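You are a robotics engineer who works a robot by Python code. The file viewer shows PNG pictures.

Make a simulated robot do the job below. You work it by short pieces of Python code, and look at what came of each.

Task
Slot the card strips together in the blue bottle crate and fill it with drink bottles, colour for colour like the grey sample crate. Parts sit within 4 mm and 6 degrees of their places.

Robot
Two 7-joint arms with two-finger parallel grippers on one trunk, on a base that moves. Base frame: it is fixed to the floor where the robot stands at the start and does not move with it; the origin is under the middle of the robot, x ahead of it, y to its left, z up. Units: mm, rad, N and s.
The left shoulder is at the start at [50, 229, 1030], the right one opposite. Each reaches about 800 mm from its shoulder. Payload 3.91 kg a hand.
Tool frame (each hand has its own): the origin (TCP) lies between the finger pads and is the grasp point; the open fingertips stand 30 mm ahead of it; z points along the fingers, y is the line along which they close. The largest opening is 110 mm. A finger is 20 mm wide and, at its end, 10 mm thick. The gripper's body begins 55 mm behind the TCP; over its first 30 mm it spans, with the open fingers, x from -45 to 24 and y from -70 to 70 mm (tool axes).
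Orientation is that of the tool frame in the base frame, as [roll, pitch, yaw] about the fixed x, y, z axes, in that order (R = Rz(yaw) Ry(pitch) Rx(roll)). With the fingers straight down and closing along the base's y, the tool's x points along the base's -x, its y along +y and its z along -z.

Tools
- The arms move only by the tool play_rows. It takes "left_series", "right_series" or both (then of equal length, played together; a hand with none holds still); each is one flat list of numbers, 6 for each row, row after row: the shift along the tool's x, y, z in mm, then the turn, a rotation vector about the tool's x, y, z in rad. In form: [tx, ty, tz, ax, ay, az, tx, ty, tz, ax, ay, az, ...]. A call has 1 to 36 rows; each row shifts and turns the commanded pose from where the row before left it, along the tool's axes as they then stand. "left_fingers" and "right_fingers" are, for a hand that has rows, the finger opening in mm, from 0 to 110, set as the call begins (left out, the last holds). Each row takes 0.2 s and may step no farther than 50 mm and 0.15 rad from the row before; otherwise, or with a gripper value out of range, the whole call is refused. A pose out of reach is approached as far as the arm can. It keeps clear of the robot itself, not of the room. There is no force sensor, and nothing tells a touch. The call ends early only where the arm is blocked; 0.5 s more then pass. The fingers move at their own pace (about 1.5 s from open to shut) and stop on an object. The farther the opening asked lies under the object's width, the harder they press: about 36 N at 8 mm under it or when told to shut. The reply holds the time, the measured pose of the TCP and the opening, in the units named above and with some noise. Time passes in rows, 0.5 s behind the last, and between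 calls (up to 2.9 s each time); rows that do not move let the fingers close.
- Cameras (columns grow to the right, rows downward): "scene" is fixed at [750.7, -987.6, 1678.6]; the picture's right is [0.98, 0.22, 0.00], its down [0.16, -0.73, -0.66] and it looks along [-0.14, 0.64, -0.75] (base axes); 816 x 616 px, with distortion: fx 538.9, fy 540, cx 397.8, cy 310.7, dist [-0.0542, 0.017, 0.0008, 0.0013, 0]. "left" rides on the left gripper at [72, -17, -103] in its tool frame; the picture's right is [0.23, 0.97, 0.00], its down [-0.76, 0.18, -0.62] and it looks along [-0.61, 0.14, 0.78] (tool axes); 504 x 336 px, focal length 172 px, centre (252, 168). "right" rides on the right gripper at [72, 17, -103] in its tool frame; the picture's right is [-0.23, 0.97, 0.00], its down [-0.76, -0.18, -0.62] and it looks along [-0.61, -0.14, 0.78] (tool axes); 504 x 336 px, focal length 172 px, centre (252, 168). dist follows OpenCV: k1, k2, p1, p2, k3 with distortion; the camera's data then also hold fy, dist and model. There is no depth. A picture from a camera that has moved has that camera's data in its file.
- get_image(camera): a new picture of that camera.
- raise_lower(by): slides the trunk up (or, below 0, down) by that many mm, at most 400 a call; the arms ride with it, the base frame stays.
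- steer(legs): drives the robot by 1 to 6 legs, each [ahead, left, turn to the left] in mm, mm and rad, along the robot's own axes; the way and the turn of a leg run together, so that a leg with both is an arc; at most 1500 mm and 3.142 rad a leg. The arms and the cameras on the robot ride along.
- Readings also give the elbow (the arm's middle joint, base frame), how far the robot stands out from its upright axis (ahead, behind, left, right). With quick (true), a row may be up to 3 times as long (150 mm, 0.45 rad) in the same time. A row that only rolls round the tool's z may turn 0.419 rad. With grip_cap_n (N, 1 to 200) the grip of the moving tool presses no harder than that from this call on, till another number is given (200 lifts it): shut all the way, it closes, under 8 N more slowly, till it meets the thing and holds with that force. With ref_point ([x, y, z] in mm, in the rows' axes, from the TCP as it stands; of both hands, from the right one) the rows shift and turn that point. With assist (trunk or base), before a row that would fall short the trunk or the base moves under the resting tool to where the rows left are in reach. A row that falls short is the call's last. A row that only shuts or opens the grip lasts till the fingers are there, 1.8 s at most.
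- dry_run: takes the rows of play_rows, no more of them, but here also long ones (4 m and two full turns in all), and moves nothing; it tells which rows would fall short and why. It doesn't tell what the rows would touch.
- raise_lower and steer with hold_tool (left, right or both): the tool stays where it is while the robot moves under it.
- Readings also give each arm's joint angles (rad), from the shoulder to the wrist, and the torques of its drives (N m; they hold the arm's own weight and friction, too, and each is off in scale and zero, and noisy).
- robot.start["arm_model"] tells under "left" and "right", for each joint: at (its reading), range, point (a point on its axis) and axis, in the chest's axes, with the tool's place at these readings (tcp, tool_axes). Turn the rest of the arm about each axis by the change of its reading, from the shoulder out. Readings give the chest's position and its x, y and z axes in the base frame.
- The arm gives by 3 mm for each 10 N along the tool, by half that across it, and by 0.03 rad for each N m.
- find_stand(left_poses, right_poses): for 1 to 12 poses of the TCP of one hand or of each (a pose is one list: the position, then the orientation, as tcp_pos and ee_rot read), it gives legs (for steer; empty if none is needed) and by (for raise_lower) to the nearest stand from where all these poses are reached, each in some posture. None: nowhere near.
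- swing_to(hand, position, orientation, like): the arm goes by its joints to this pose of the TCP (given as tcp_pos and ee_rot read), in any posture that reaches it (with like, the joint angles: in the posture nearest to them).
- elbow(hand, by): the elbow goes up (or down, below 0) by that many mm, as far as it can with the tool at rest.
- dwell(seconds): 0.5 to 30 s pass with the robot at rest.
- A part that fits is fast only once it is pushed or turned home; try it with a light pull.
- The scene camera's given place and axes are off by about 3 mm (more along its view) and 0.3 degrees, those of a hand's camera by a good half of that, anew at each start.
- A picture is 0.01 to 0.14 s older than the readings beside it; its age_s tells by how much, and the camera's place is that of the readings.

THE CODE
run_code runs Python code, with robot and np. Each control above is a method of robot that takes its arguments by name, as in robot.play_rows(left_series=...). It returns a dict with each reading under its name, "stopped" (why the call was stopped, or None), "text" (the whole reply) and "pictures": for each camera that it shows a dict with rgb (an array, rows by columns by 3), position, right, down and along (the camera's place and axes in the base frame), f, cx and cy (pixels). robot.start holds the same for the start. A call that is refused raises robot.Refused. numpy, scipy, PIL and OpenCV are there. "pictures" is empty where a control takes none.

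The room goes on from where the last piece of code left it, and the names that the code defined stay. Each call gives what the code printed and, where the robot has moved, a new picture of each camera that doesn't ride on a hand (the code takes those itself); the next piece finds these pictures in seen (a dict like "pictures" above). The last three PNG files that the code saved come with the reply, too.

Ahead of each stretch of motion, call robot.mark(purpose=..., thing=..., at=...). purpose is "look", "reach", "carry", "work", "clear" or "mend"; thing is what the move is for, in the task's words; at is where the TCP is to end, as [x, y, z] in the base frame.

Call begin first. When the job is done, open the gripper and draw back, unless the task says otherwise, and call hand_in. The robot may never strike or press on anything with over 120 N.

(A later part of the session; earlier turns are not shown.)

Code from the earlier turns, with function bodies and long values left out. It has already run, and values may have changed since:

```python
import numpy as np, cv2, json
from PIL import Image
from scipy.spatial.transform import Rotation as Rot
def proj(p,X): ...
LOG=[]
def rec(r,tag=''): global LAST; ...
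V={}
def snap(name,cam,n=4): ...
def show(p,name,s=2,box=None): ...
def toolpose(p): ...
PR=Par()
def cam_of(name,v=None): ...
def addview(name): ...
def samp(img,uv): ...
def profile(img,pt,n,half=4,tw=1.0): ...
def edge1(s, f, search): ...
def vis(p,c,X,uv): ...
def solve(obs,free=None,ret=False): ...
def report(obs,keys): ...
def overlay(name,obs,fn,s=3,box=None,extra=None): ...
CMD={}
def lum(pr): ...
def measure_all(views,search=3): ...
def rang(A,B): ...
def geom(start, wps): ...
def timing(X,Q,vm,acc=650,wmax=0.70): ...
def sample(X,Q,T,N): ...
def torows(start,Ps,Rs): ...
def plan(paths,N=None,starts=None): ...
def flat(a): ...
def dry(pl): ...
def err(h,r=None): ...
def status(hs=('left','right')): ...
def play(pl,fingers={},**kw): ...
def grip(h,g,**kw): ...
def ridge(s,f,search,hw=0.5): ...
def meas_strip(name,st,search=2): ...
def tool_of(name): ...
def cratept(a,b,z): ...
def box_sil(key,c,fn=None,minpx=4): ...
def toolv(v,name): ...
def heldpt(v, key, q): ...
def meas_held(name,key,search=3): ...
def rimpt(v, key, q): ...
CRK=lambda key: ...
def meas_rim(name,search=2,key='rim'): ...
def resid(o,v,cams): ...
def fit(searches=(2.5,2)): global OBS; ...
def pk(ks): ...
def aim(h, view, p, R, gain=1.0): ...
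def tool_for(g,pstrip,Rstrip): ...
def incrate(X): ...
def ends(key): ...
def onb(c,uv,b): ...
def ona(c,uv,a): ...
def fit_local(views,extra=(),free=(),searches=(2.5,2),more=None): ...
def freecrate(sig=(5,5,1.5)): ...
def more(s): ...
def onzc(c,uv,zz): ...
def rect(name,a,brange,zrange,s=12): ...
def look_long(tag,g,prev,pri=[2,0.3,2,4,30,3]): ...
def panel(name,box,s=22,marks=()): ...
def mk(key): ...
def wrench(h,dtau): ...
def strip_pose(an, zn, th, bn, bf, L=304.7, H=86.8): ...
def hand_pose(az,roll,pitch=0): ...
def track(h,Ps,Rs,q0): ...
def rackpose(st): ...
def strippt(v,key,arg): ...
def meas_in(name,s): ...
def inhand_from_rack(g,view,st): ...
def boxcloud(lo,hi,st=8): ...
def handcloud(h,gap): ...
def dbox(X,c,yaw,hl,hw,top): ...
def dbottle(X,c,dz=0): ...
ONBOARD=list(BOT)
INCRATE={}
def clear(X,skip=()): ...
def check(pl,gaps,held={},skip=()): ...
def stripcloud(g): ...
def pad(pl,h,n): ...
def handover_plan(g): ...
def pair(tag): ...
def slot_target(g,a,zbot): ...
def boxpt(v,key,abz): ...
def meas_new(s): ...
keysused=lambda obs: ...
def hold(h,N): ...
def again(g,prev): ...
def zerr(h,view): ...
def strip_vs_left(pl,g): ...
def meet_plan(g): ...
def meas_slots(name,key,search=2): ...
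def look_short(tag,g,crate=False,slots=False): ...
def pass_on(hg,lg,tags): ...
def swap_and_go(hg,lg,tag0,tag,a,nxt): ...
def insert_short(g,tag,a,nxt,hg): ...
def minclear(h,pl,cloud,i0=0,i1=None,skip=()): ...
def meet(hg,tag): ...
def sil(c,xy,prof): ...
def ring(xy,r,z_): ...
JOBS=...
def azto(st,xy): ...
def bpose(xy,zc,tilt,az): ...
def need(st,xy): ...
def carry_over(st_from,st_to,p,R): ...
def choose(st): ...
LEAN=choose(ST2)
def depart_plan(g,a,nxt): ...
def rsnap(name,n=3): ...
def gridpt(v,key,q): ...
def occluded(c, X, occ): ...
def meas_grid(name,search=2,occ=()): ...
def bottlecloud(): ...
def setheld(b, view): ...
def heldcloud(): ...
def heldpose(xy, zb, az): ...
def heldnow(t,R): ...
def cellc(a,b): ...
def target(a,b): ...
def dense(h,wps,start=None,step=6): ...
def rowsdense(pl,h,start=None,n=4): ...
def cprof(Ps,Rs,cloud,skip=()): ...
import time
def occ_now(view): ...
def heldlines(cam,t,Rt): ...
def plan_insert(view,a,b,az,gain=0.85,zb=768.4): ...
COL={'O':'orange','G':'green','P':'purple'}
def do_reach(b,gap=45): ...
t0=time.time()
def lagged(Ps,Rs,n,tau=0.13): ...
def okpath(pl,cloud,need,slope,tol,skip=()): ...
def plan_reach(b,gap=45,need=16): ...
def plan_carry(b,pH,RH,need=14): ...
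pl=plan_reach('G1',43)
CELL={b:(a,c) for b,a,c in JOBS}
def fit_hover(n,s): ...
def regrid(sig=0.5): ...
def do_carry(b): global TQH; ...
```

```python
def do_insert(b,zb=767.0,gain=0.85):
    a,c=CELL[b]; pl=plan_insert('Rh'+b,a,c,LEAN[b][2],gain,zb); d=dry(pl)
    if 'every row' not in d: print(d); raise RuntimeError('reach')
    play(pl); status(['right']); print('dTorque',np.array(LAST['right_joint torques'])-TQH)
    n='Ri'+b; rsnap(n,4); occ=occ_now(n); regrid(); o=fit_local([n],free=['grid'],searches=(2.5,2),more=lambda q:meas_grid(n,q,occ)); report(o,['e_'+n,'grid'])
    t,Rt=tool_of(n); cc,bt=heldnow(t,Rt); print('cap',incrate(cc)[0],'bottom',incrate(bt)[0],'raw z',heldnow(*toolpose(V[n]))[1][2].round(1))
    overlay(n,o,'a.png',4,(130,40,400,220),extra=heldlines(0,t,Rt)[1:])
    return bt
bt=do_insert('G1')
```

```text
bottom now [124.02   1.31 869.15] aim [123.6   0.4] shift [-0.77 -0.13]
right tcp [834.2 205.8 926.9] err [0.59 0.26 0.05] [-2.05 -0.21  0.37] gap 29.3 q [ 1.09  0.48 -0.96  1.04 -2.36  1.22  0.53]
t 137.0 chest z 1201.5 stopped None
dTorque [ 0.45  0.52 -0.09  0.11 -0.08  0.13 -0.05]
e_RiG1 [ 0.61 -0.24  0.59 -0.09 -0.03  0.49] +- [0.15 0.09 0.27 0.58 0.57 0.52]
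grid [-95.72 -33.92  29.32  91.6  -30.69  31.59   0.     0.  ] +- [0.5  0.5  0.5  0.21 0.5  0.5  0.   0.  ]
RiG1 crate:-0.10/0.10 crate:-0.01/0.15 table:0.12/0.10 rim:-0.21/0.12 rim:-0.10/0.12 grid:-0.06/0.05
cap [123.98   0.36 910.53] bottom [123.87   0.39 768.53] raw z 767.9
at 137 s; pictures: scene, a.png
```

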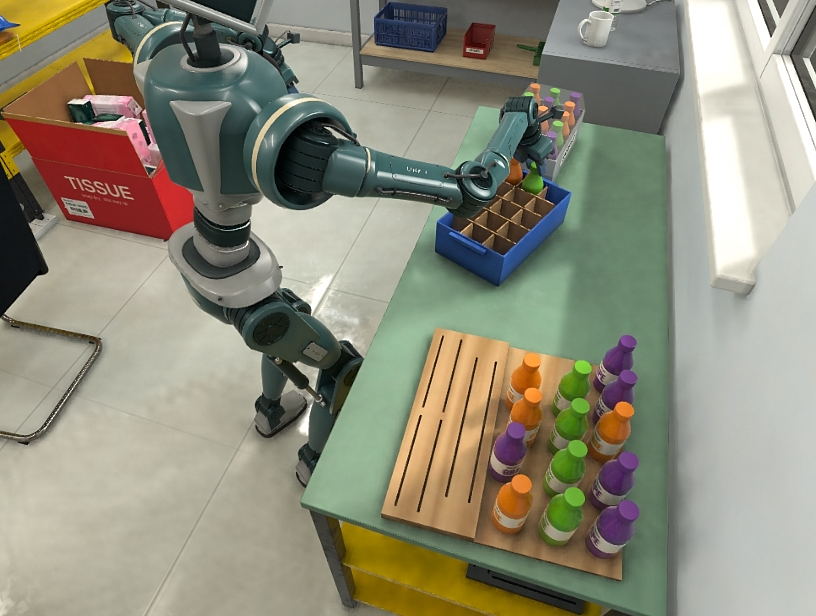

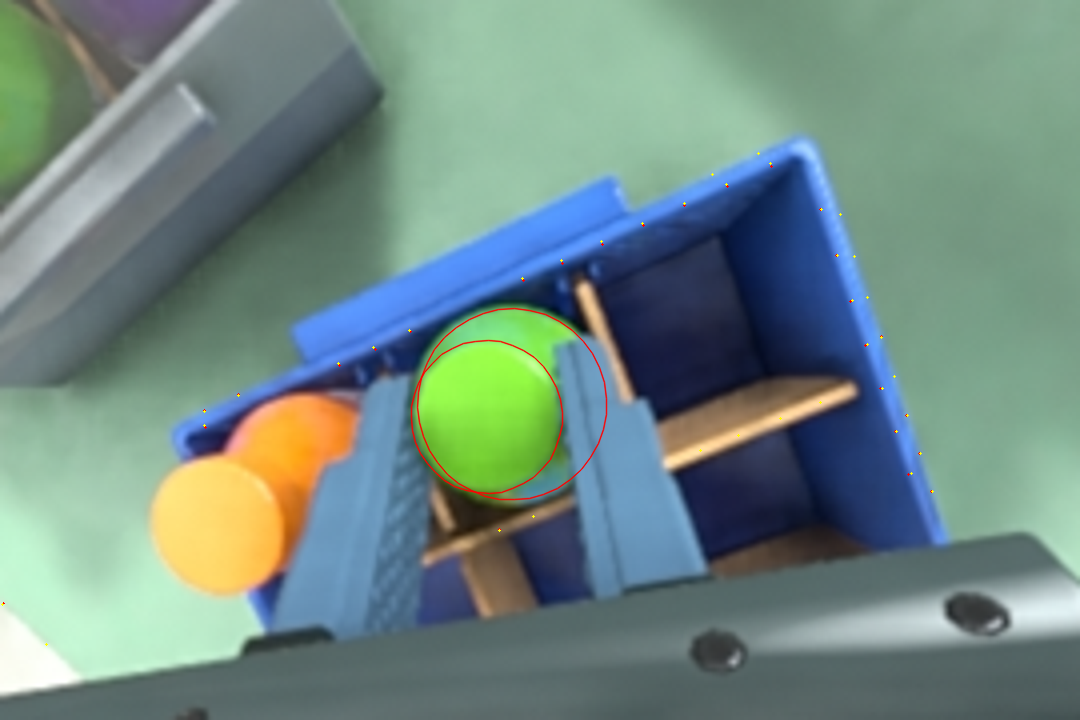

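```python
def cappt3(v,key,ang):
    return np.c_[v[key][0]+v['cap'][1]*np.cos(ang),v[key][1]+v['cap'][1]*np.sin(ang),np.full(len(ang),v[key][2])]
def meas_cap3(name,key,search=2,nmin=9):
    p=V[name]; c=cam_of(name); ang=np.linspace(0,2*np.pi,24,endpoint=False)
    X=cappt3(PR.v,key,ang); uv=proj(c,X); uv2=proj(c,cappt3(PR.v,key,ang+.01)); ctr=uv.mean(0)
    if not vis(p,c,X.mean(0),ctr): return []
    c0=samp(p['rgb'],ctr[None])[0]; A=[];U=[];N=[]
    if c0.max()-c0.min()<40: return []
    for t,x,u,u2 in zip(ang,X,uv,uv2):
        if not vis(p,c,x,u): continue
        d=u2-u; n=np.array([d[1],-d[0]])/np.linalg.norm(d)
        if n@(u-ctr)<0: n=-n
        s,pr=profile(p['rgb'],u,n,search+2.5,0.5); dc=pr[-5]-c0
        if np.linalg.norm(dc)<15: continue
        e,g=edge1(s,(pr-c0)@dc/np.linalg.norm(dc),search)
        if e is None or g<6: continue
        A.append(t);U.append(u+n*e);N.append(n)
    if len(A)<nmin: return []
    return [dict(view=name,fn=cappt3,key=key,arg=np.array(A),uv=np.array(U),n=np.array(N),sig=0.15*np.sqrt(len(A)))]
PR.add('c_O1',np.r_[INCRATE['O1'],918],[5,5,5])
for s_ in (2.5,2):
    o=meas_cap3('RiG1','c_O1',s_)+meas_cap3('ShG1','c_O1',s_)+meas_cap3('R45','c_O1',s_); solve(o,['c_O1'])
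report(o,['c_O1']); print(incrate(PR.v['c_O1']), PR.v['cap'])
overlay('ShG1',o,'a.png',14,(495,140,545,190))
```

```text
c_O1 [785.45 243.68 917.68] +- [0.19 0.16 0.39]
R45 c_O1:-0.05/0.40
RiG1 c_O1:-0.33/0.40
ShG1 c_O1:0.04/0.55
[[124.83 -62.3  917.68]] [918.61  14.85]
at 137 s; pictures: a.png
```

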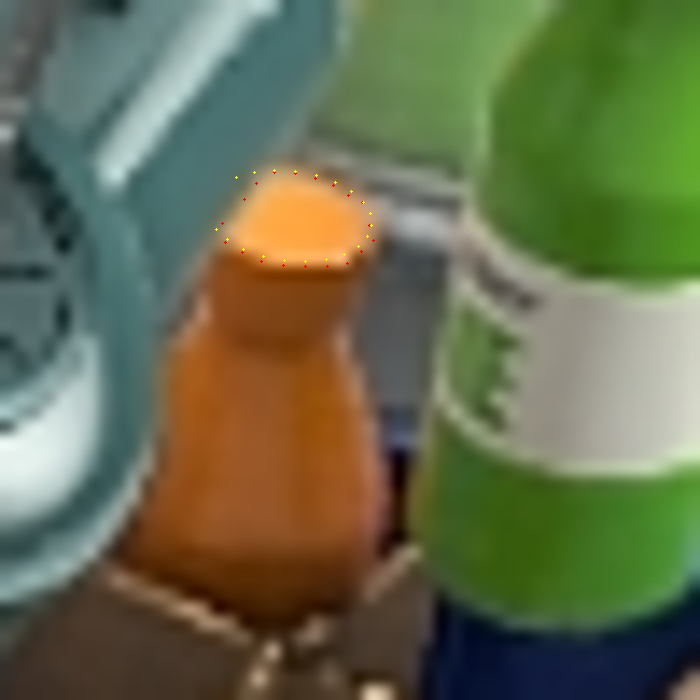

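```python
def do_release(b,bt,gap=43):
    robot.mark(purpose='clear',thing=COL[b[0]]+' drink bottle',at=[float(x) for x in CMD['right'][0]+[0,0,50]])
    q0=np.array(LAST['right_joint torques']); grip('right',gap); INCRATE[b]=bt[:2].copy(); print('released; dTorque',np.array(LAST['right_joint torques'])-q0,'gap',LAST['right_finger_gap'])
do_release('G1',bt)
do_reach('P1',43)
```

```text
released; dTorque [-1.62 -1.34 -0.74 -0.52  0.23  0.07 -0.05] gap 43.1
reach P1 (90, 90, 140, 80) rows 18 clear ('G1', 42, 6.3, 6.5)
right tcp [1020.1 -323.5  925. ] err [-0.74 -2.49 -2.11] [ 1.01  1.03 -3.49] gap 43.1 q [ 0.57  1.75 -1.17  1.36 -1.37  0.48  0.17]
t 142.4 chest z 1201.5 stopped None
e [-0.57  0.31  1.12  0.81  0.58  0.26] ['rim']
cap in tool [ 1.43  0.   19.44] y off -0.62
at 142 s; pictures: scene, a.png
```

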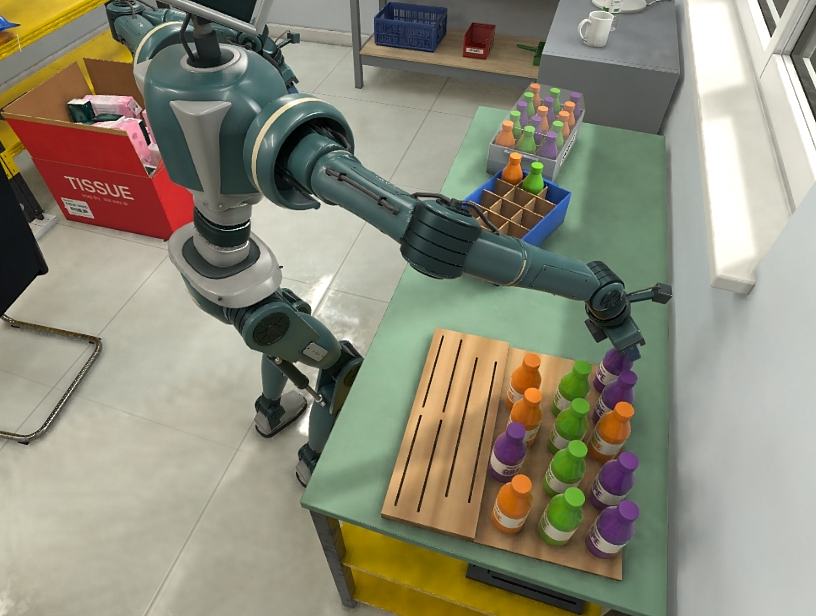

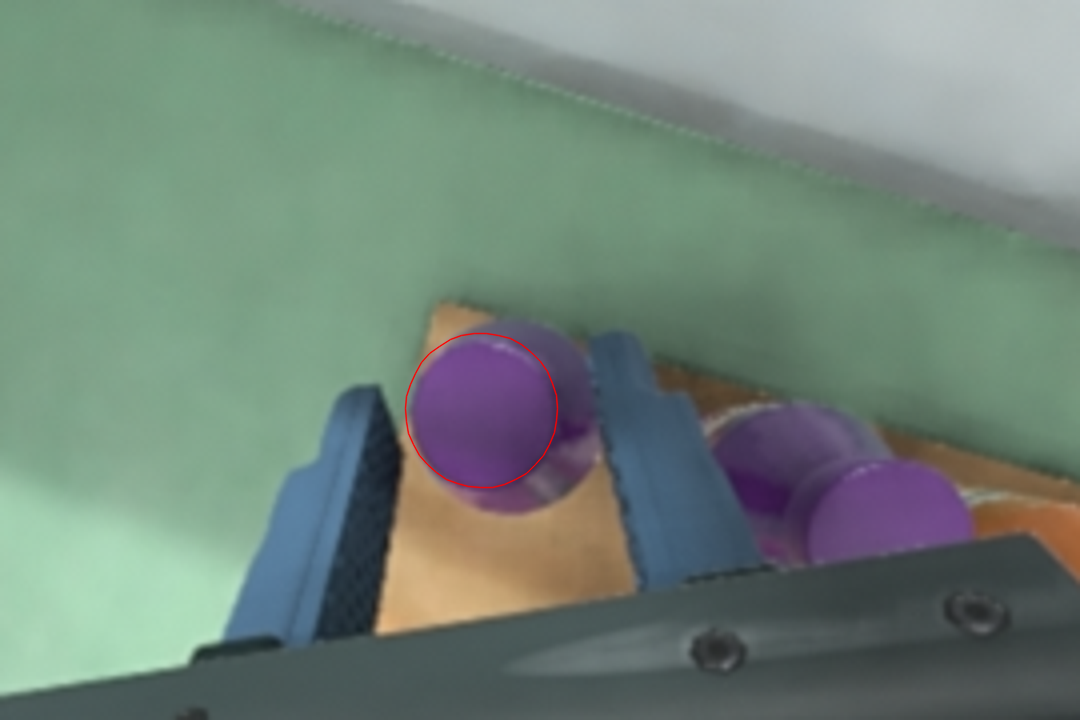

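```python
def fit_grasp(n):
    addview(n); PR.v['e_'+n]=np.zeros(6); PR.add('e_'+n,np.zeros(6),[0.7,0.7,0.4]+[0.6]*3)
    for s_ in (2.5,2):
        o=[]
        for k in ONBOARD:
            if np.linalg.norm(PR.v['b_'+k][:2]-CMD['right'][0][:2])<130:
                PR.add('t_'+k,np.r_[PR.v['b_'+k][:2],918.61],[1e-3]*3); o+=meas_cap3(n,'t_'+k,s_,8)
        if o: solve(o,['e_'+n])
    return o
o=fit_grasp('RgP1'); report(o,['e_RgP1']); print(setheld('P1','RgP1'))
def do_reach(b,gap=43):
    pl=plan_reach(b,gap); d=dry(pl)
    if 'every row' not in d: print(d); raise RuntimeError('reach')
    robot.mark(purpose='reach',thing=COL[b[0]]+' drink bottle',at=[float(x) for x in pl['right'][0][-1]])
    play(pl); status(['right'])
    n='Rg'+b; rsnap(n); o=fit_grasp(n); report(o,['e_'+n])
    c,off,u=setheld(b,n); print('cap in tool',c,'y off',round(off,2))
    overlay(n,o,'c.png',4,(130,40,400,220),extra=[ring(PR.v['b_'+b],15,918.6)])
    return off,c
do_carry('P1')
```

```text
e_RgP1 [ 0.16 -0.15  0.05  0.   -0.   -0.  ] +- [0.19 0.22 0.39 0.6  0.6  0.6 ]
RgP1 t_P1:0.30/0.65
(array([ 1.6 ,  0.  , 18.28]), np.float64(-1.3570846062434245), array([ 0.53,  0.  , -0.85]))
gap 29.4
carry (122, 28, 200, 110) rows 15 bottle clear ('crate', 26, 26.3, 7.0) hand ('P2', 35.75187345608484)
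right tcp [ 887.7  176.  1026.2] err [ 0.54 -0.08  0.06] [ 1.18  3.14 -3.49] gap 29.3 q [ 1.19  0.57 -0.84  1.11 -2.38  1.36  0.51]
t 146.7 chest z 1201.6 stopped None
[13.89, 3.58, 4.42, 2.39, -0.48, -0.82, 0.01]
e_RhP1 [ 0.05 -0.23 -0.39 -0.67 -0.25  0.06] +- [0.35 0.38 0.34 0.5  0.57 0.57]
grid [-95.72 -33.92  29.32  91.6  -30.69  31.59   0.     0.  ] +- [0.5 0.5 0.5 0.5 0.5 0.5 0.  0. ]
RhP1 table:-0.09/0.22 table:-0.26/0.76
cap [ 123.72   63.54 1010.78] bottom [123.7   63.23 868.78] cell [123.7  62.8   3.4   2.5] gap 29.3
at 147 s; pictures: scene, a.png, b.png
```

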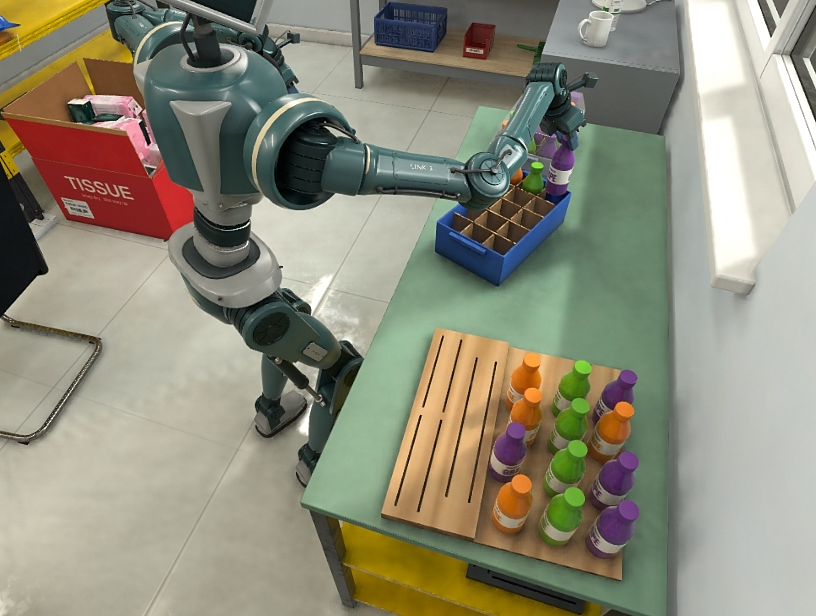

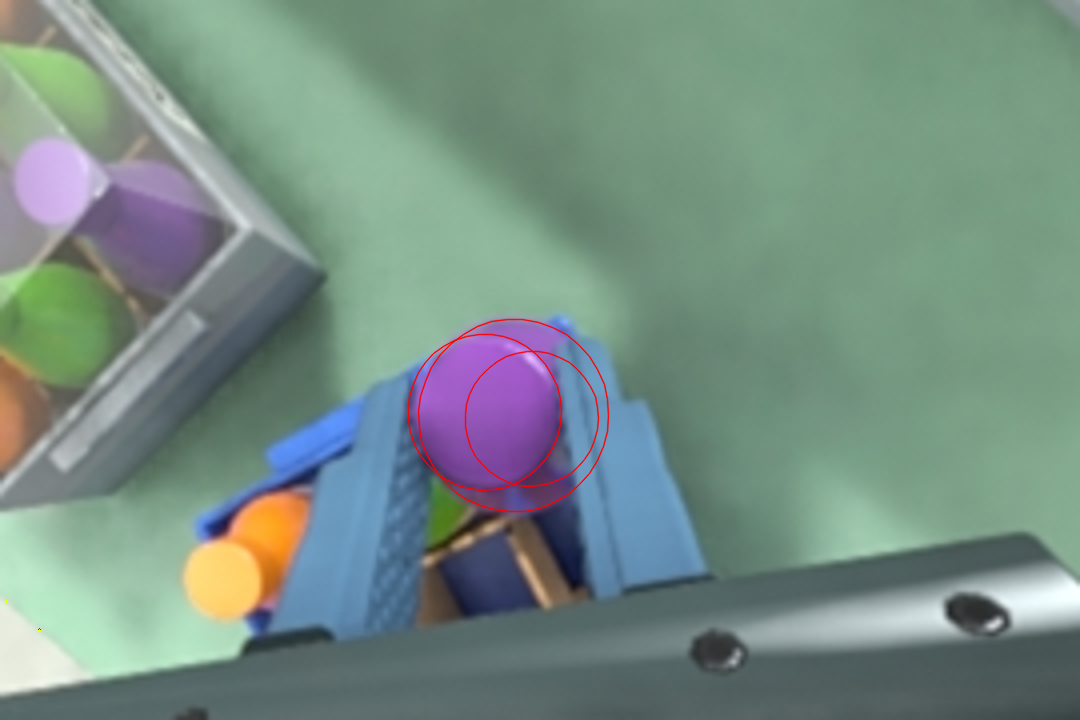

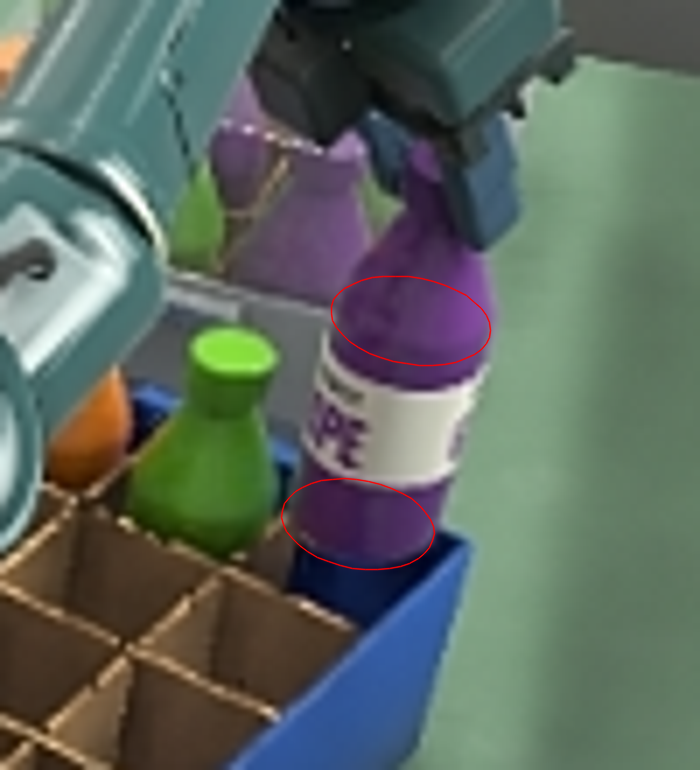

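```python
PR.v['e_RhP1'][:3]=[0.6,-0.3,0.3]
bt=do_insert('P1',766.8)
```

```text
bottom now [123.9   63.75 869.47] aim [123.8  62.5] shift [-1.23  0.55]
right tcp [887.8 177.5 924.3] err [1.87 0.88 0.83] [ 5.47  1.28 -3.05] gap 29.4 q [ 1.04  0.54 -0.88  1.02 -2.42  1.15  0.53]
t 148.4 chest z 1201.7 stopped None
dTorque [-1.26  0.6  -0.96 -0.19  0.14  0.1   0.03]
e_RiP1 [-0.03 -0.06 -0.02  0.01  0.04 -0.17] +- [0.36 0.22 0.39 0.6  0.6  0.54]
grid [-95.72 -33.92  29.32  91.6  -30.69  31.59   0.     0.  ] +- [0.5 0.5 0.5 0.5 0.5 0.5 0.  0. ]
RiP1 crate:-0.03/0.07 rim:0.00/0.28
cap [124.68  62.67 909.88] bottom [125.31  62.47 767.89] raw z 767.9
at 148 s; pictures: scene, a.png
```

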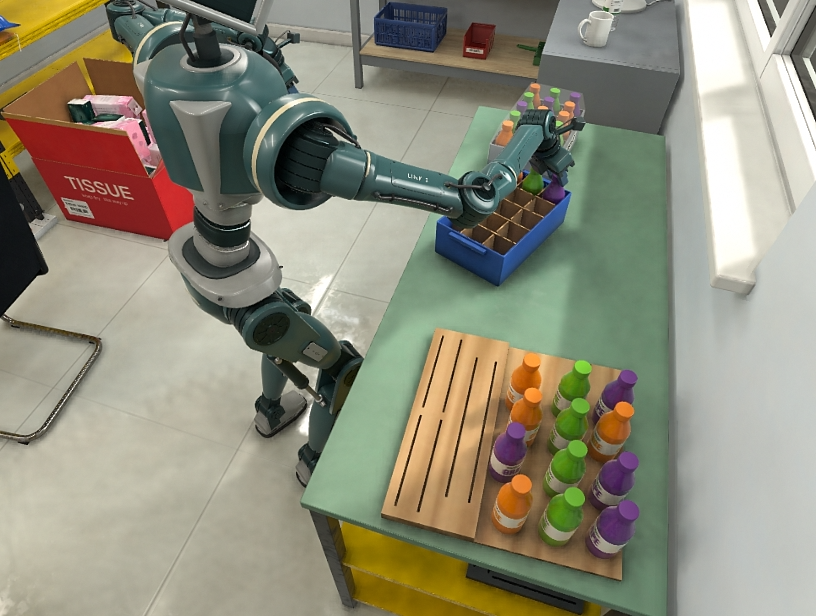

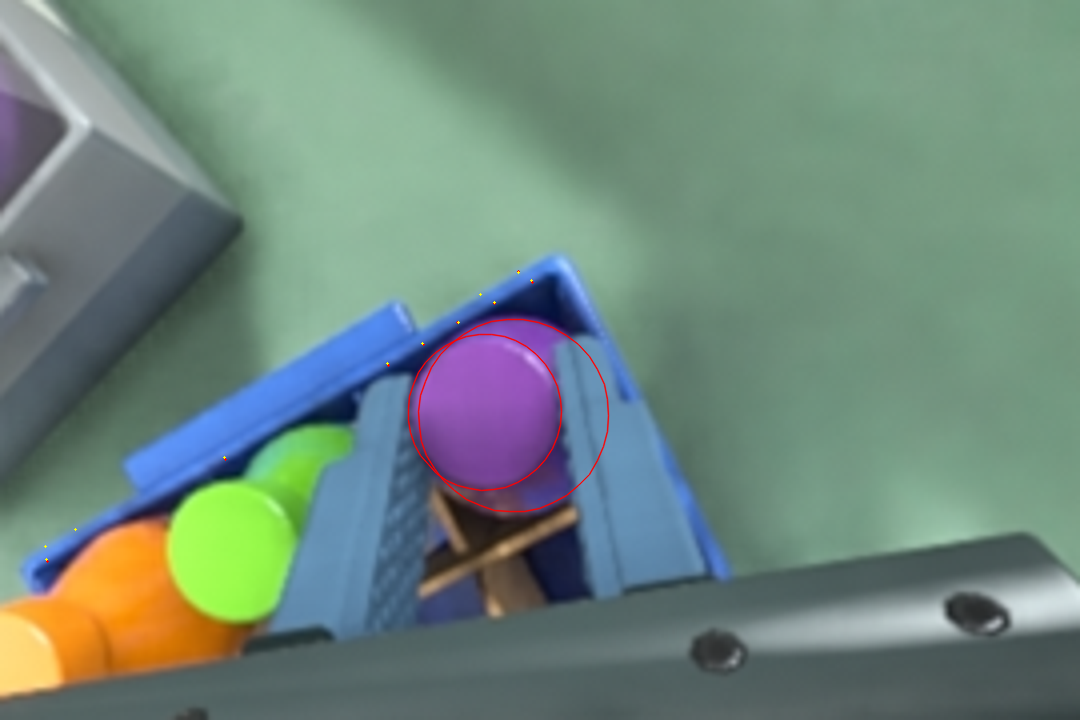

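```python
do_release('P1',bt)
off,c=do_reach('G2')
assert abs(off)<2.5 and abs(c[0])<3 and 16<c[2]<22
do_carry('G2')
```

```text
released; dTorque [-0.01  0.01  0.34 -0.05 -0.01  0.08 -0.05] gap 43.2
reach G2 (75, 90, 140, 140) rows 18 clear ('P1', 34, 5.6, 6.5)
right tcp [ 945.7 -393.6  929. ] err [-0.17 -0.04 -0.82] [ 2.2   1.46 -4.71] gap 43.2 q [ 0.6   1.87 -1.24  1.4  -1.18  0.9   0.08]
t 153.1 chest z 1198.9 stopped None
e_RgG2 [ 0.25 -0.83 -0.14  0.01  0.01  0.3 ] +- [0.11 0.12 0.23 0.6  0.6  0.57]
RgG2 t_G2:0.17/0.69 t_G3:0.39/0.49 t_P2:0.76/0.69 t_O3b:0.38/0.67
cap in tool [-0.22  0.   18.63] y off -0.66
gap 29.2
carry (122, 28, 200, 110) rows 17 bottle clear ('crate', 26, 23.9, 7.0) hand ('G3', 38.53306196462145)
right tcp [ 754.3  187.4 1029.9] err [ 0.34  1.92 -0.08] [-1.05  2.94 -1.44] gap 29.1 q [ 1.38  0.45 -1.11  1.1  -1.99  1.71  0.65]
t 157.5 chest z 1197.7 stopped None
[14.71, 0.84, 4.8, 1.22, -0.13, -0.35, -0.08]
e_RhG2 [-0.03 -0.47 -0.26 -0.14  0.29  0.02] +- [0.15 0.15 0.22 0.56 0.56 0.52]
grid [-95.2  -33.41  29.83  91.8  -30.6   31.24   0.     0.  ] +- [0.32 0.29 0.25 0.21 0.25 0.22 0.   0.  ]
RhG2 crate:-0.24/0.05 crate:-0.12/0.34 table:0.25/0.11 rim:-0.08/0.04 rim:0.33/0.48 grid:-0.12/0.06 grid:-0.11/0.10 grid:-0.08/0.03 grid:-0.03/0.06 grid:-0.02/0.12 grid:0.06/0.11
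cap [  61.59  -61.9  1010.78] bottom [ 61.18 -62.14 868.78] cell [ 60.6 -62.1   2.5   3.2] gap 29.1
at 157 s; pictures: scene, c.png, a.png, b.png
```

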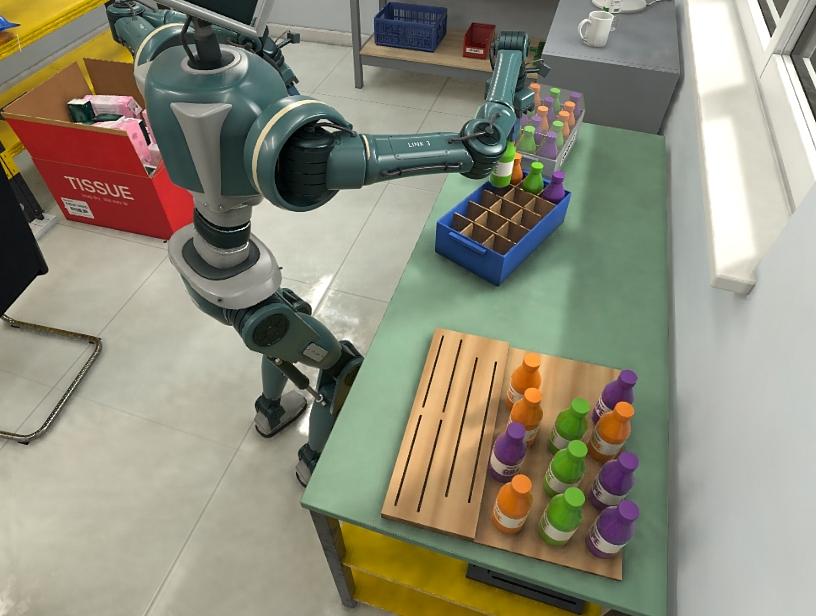

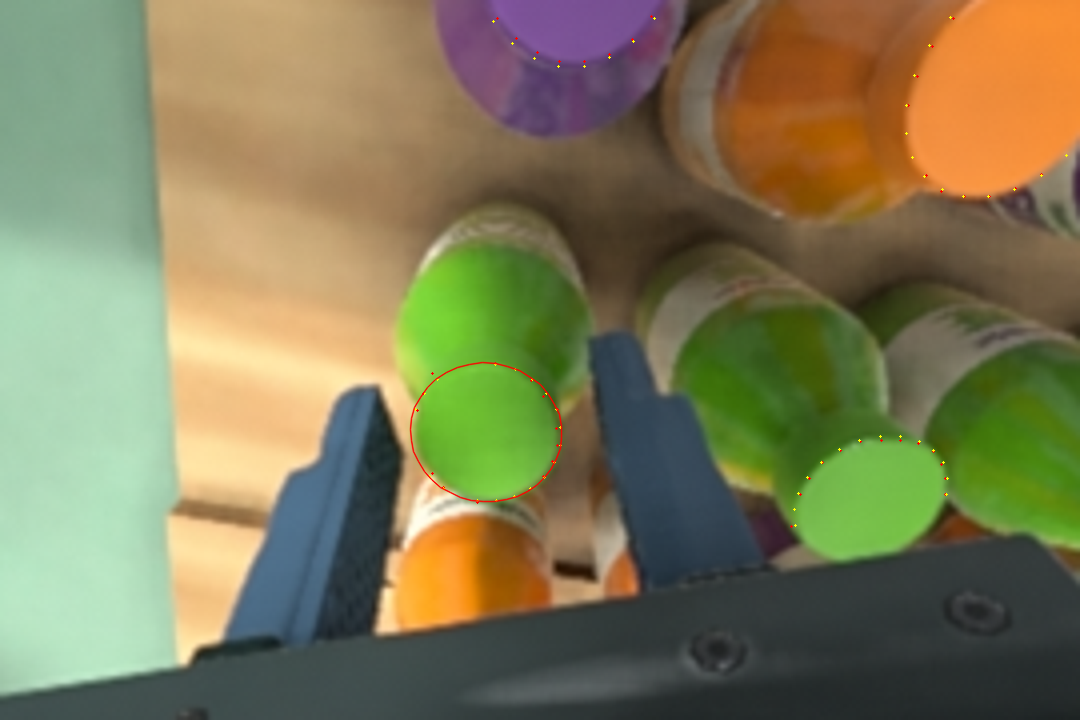

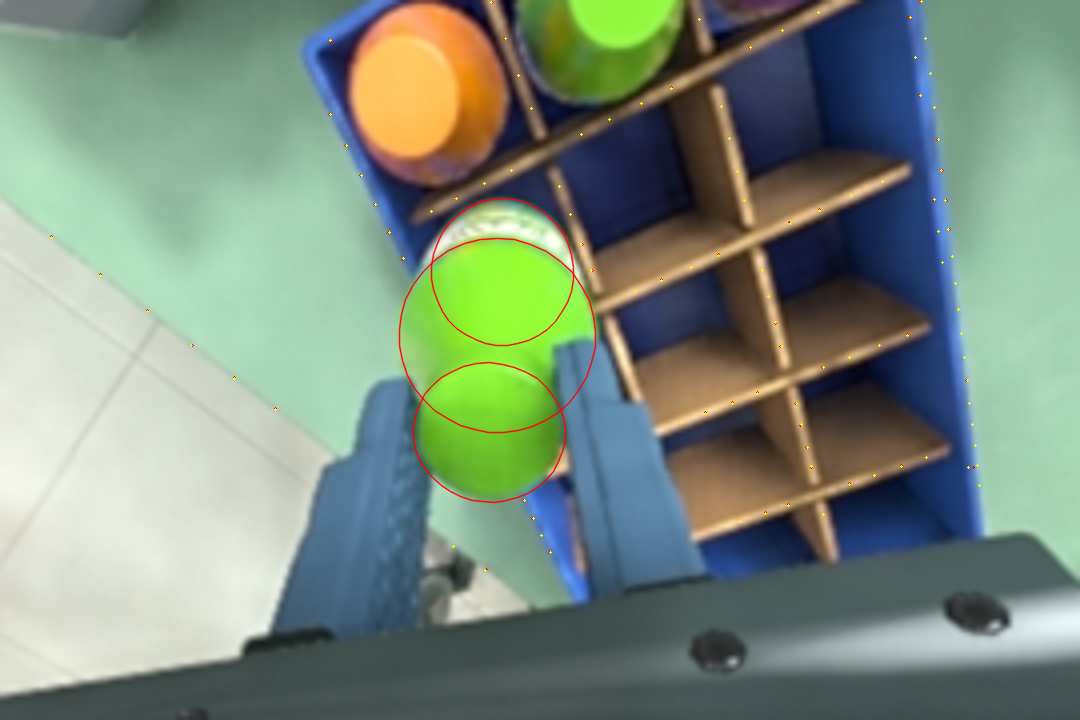

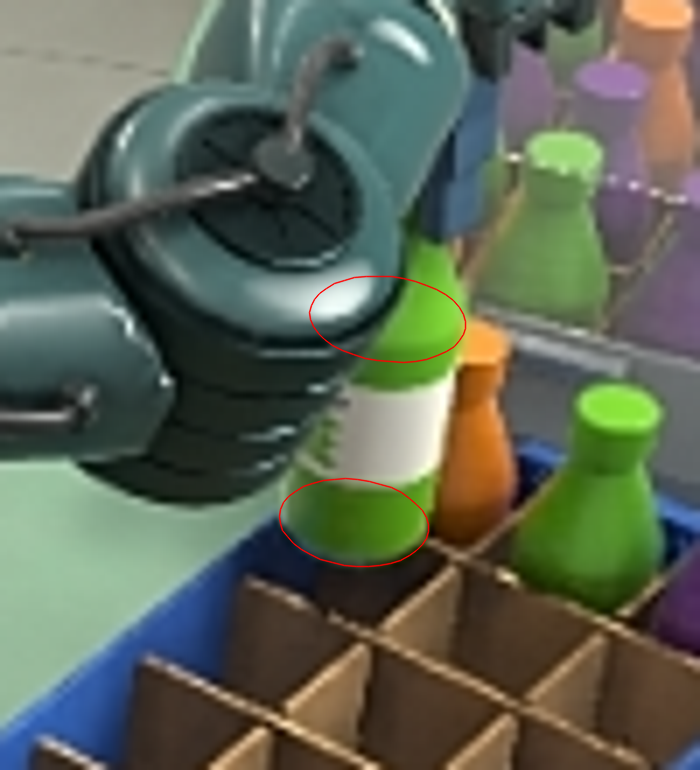

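```python
def place(b,zb=766.8,gain=0.8):
    bt=do_insert(b,zb,gain); q=incrate(bt)[0]; a,c=CELL[b]
    assert q[2]<770 and np.hypot(q[0]-a,q[1]-c)<3.2, 'not home'
    assert abs(err('right')[0][2])<2.6
    Image.open('a.png').save('d.png'); do_release(b,bt)
def fetch(b):
    off,c=do_reach(b)
    assert abs(off)<2.5 and abs(c[0])<3 and 16<c[2]<22
    return do_carry(b)
place('G2'); fetch('P2')
```

```text
bottom now [ 61.18 -62.14 868.78] aim [ 61.2 -62.1] shift [-0.3  -0.23]
right tcp [755.  185.3 928.5] err [1.35 0.05 0.5 ] [-1.57  3.21 -2.29] gap 29.1 q [ 1.22  0.44 -1.16  1.06 -2.05  1.52  0.64]
t 159.1 chest z 1197.8 stopped None
dTorque [-1.64  1.18 -0.98  0.07  0.08  0.14  0.09]
e_RiG2 [ 0.73  0.04  1.22 -0.03 -0.23  0.39] +- [0.14 0.23 0.12 0.56 0.56 0.53]
grid [-95.2  -33.73  29.57  91.58 -30.5   31.49   0.     0.  ] +- [0.5  0.3  0.27 0.26 0.22 0.16 0.   0.  ]
RiG2 crate:0.02/0.09 crate:0.10/0.13 table:0.21/0.04 rim:0.03/0.22 grid:0.04/0.08 grid:0.03/0.08 grid:0.02/0.07 grid:-0.06/0.24 grid:-0.02/0.09
cap [ 61.53 -60.61 910.9 ] bottom [ 61.49 -60.65 768.9 ] raw z 767.7
released; dTorque [ 0.04 -0.8   0.33 -0.19 -0.02  0.01 -0.08] gap 42.8
reach P2 (62, 90, 140, 140) rows 19 clear ('G2', 28, 5.1, 6.5)
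right tcp [1023.9 -396.5  927.4] err [ 2.17  0.32 -2.18] [-5.49 -0.03 -3.43] gap 42.8 q [ 0.78  1.64 -1.2   1.01 -1.35  1.05  0.24]
t 164.1 chest z 1197.7 stopped None
e_RgP2 [-0.63 -0.41  0.47 -0.04  0.02  0.08] +- [0.2  0.19 0.33 0.6  0.6  0.6 ]
RgP2 t_P2:0.31/0.70 t_O3b:0.26/0.58
cap in tool [-0.94  0.   17.69] y off -1.46
gap 28.8
carry (122, 28, 200, 110) rows 17 bottle clear ('crate', 28, 14.3, 7.0) hand ('O3b', 28.01185384492151)
right tcp [ 808.7  157.1 1028.8] err [ 0.28  0.72 -0.2 ] [ 0.28 -3.12 -3.2 ] gap 18.0 q [ 1.32  0.54 -1.02  1.13 -2.12  1.7   0.8 ]
t 168.7 chest z 1201.2 stopped None
[12.85, 2.39, 4.33, 1.38, -0.18, -0.35, 0.0]
e_RhP2 [ 0.2  -1.02 -0.25 -0.49  0.01  0.49] +- [0.14 0.14 0.23 0.56 0.57 0.5 ]
grid [-94.85 -33.2   29.89  91.77 -31.02  31.1    0.     0.  ] +- [0.32 0.29 0.26 0.22 0.28 0.24 0.   0.  ]
RhP2 crate:-0.09/0.14 crate:-0.15/0.03 crate:-0.10/0.17 table:0.28/0.12 rim:-0.13/0.35 rim:-0.05/0.30 grid:-0.07/0.07 grid:-0.11/0.11 grid:-0.05/0.05 grid:-0.03/0.10 grid:0.08/0.08 grid:0.08/0.15
cap [  61.26    1.68 1010.48] bottom [ 61.56   2.13 868.48] cell [60.8  0.2  2.4  2.6] gap 18.0
at 169 s; pictures: scene, c.png, a.png, b.png
```

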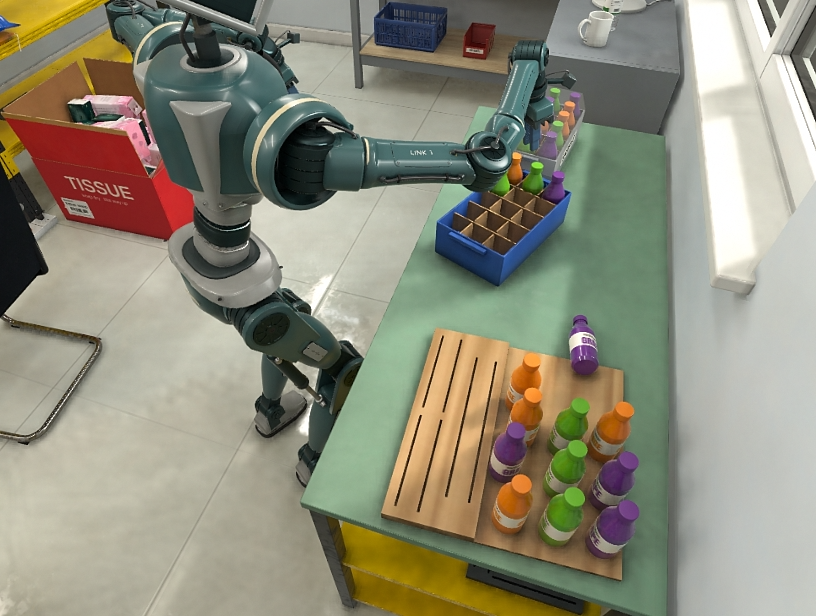

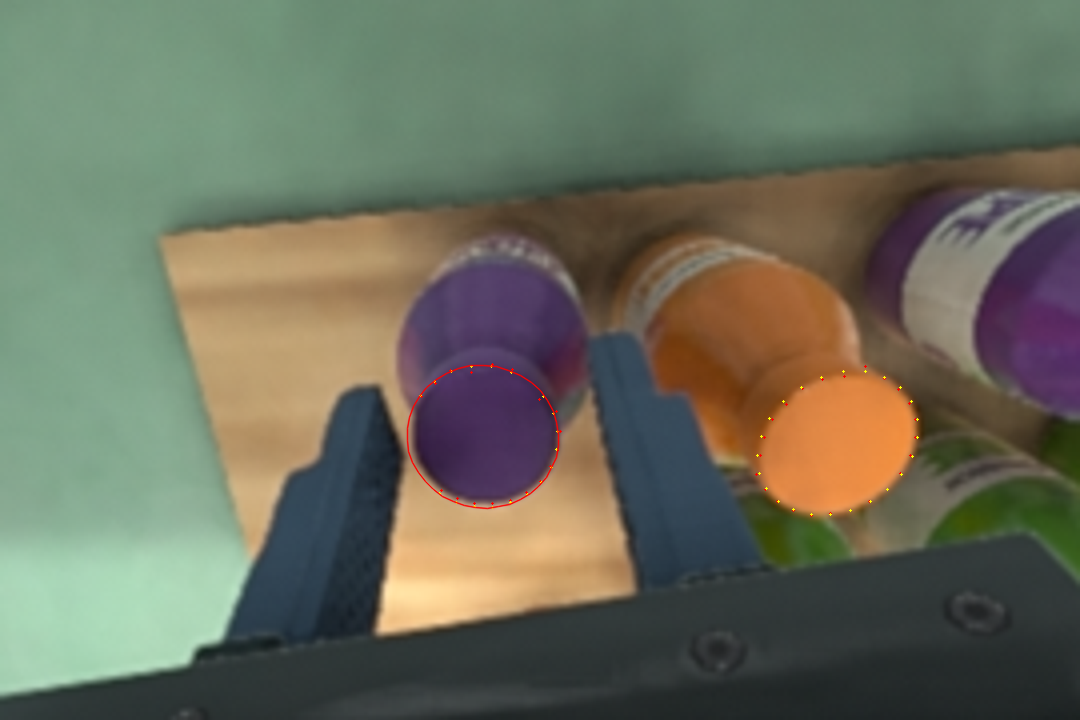

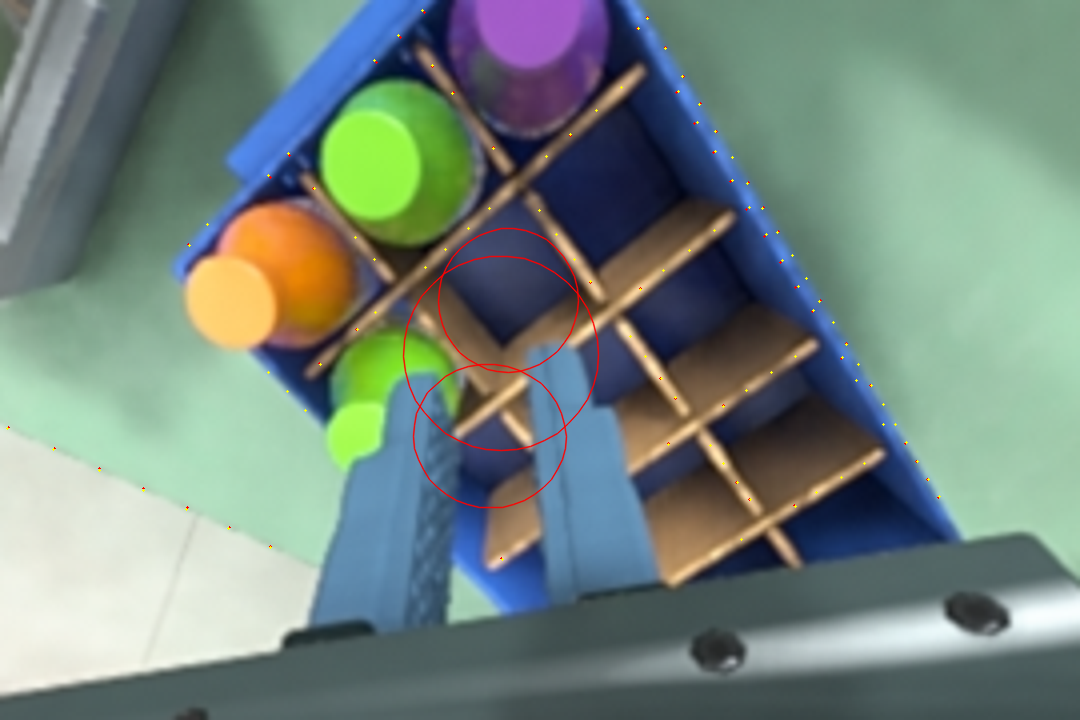

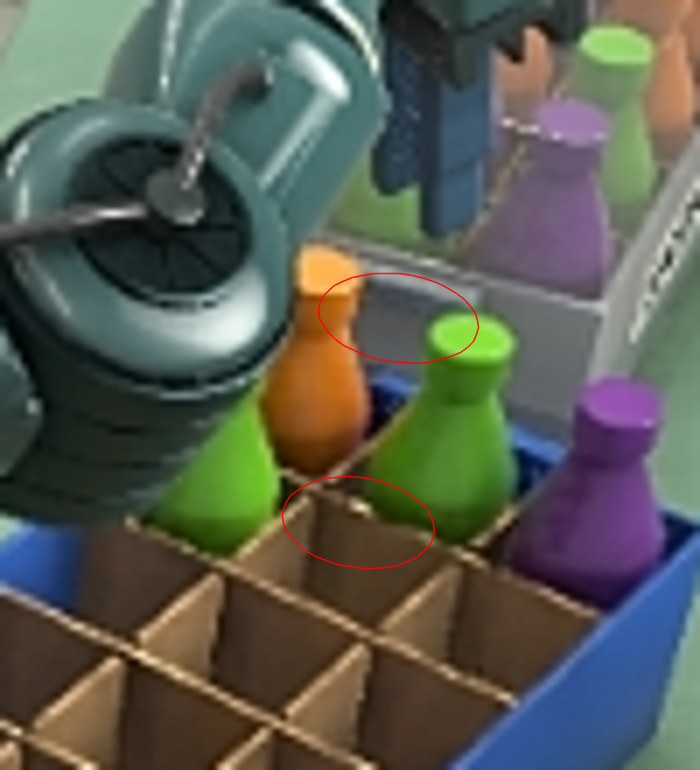

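```python
for tag,r in LOG[-4:]:
    print(tag,r['time_s'],r['stopped'],r['right_finger_gap'],r['right_joint torques'],r['right_tcp_pos'])
print(LOG[-1][1]['text'])
snap('S50','scene',8)
show(V['S50'],'a.png',12,(550,300,630,390))
show(V['S50'],'b.png',4,(400,300,680,600))
d=np.abs(V['S50']['rgb'].astype(int)-V['ShG2']['rgb'].astype(int)).max(2); Image.fromarray(np.clip(d*3,0,255).astype(np.uint8)[130:600,380:680]).resize((600,940)).save('c.png')
```

```text
grip 159.8 None 42.8 [13.11, 1.22, 4.15, 1.1, -0.07, -0.2, -0.07] [754.0, 186.1, 925.9]
rows 164.1 None 42.8 [3.81, 14.79, 3.99, -1.35, -0.14, -0.31, 0.02] [1023.9, -396.5, 927.4]
grip 164.9 None 28.8 [3.85, 14.92, 3.9, -1.76, -0.01, -0.33, -0.09] [1024.0, -396.4, 927.2]
rows 168.7 None 18.0 [12.85, 2.39, 4.33, 1.38, -0.18, -0.35, 0.0] [808.7, 157.1, 1028.8]
time_s: 168.7
left_tcp_pos: [192.3, 271.2, 1003.6]
left_ee_rot: [3.138, -0.432, 0.754]
left_finger_gap: 30.3
left_joint angles: [2.042, 1.532, -2.155, 2.417, -1.934, 1.152, 0.75]
left_joint torques: [5.59, -3.89, 4.83, 0.48, -0.24, -0.38, -0.02]
left_elbow: [-163.0, 174.5, 1204.9]
right_tcp_pos: [808.7, 157.1, 1028.8]
right_ee_rot: [3.14, -0.211, 0.608]
right_finger_gap: 18.0
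right_joint angles: [1.316, 0.536, -1.023, 1.131, -2.115, 1.696, 0.803]
right_joint torques: [12.85, 2.39, 4.33, 1.38, -0.18, -0.35, 0.0]
right_elbow: [719.5, -152.3, 1142.1]
right joints allow a turn about the tool's z of: [2.443, -3.84]
trunk travel left (down, up): [-420.0, 83.0]
robot x, y, heading: [231.3, -201.5, 0.961]
stands out: [688.0, 295.0, 601.0, 445.0]
chest position: [232.3, -200.3, 1201.2]
chest axes: [[0.5741, 0.8188, 0.0], [-0.8188, 0.5741, 0.0001], [0.0001, 0.0, 1.0]]
at 169 s; pictures: a.png, b.png, c.png
```

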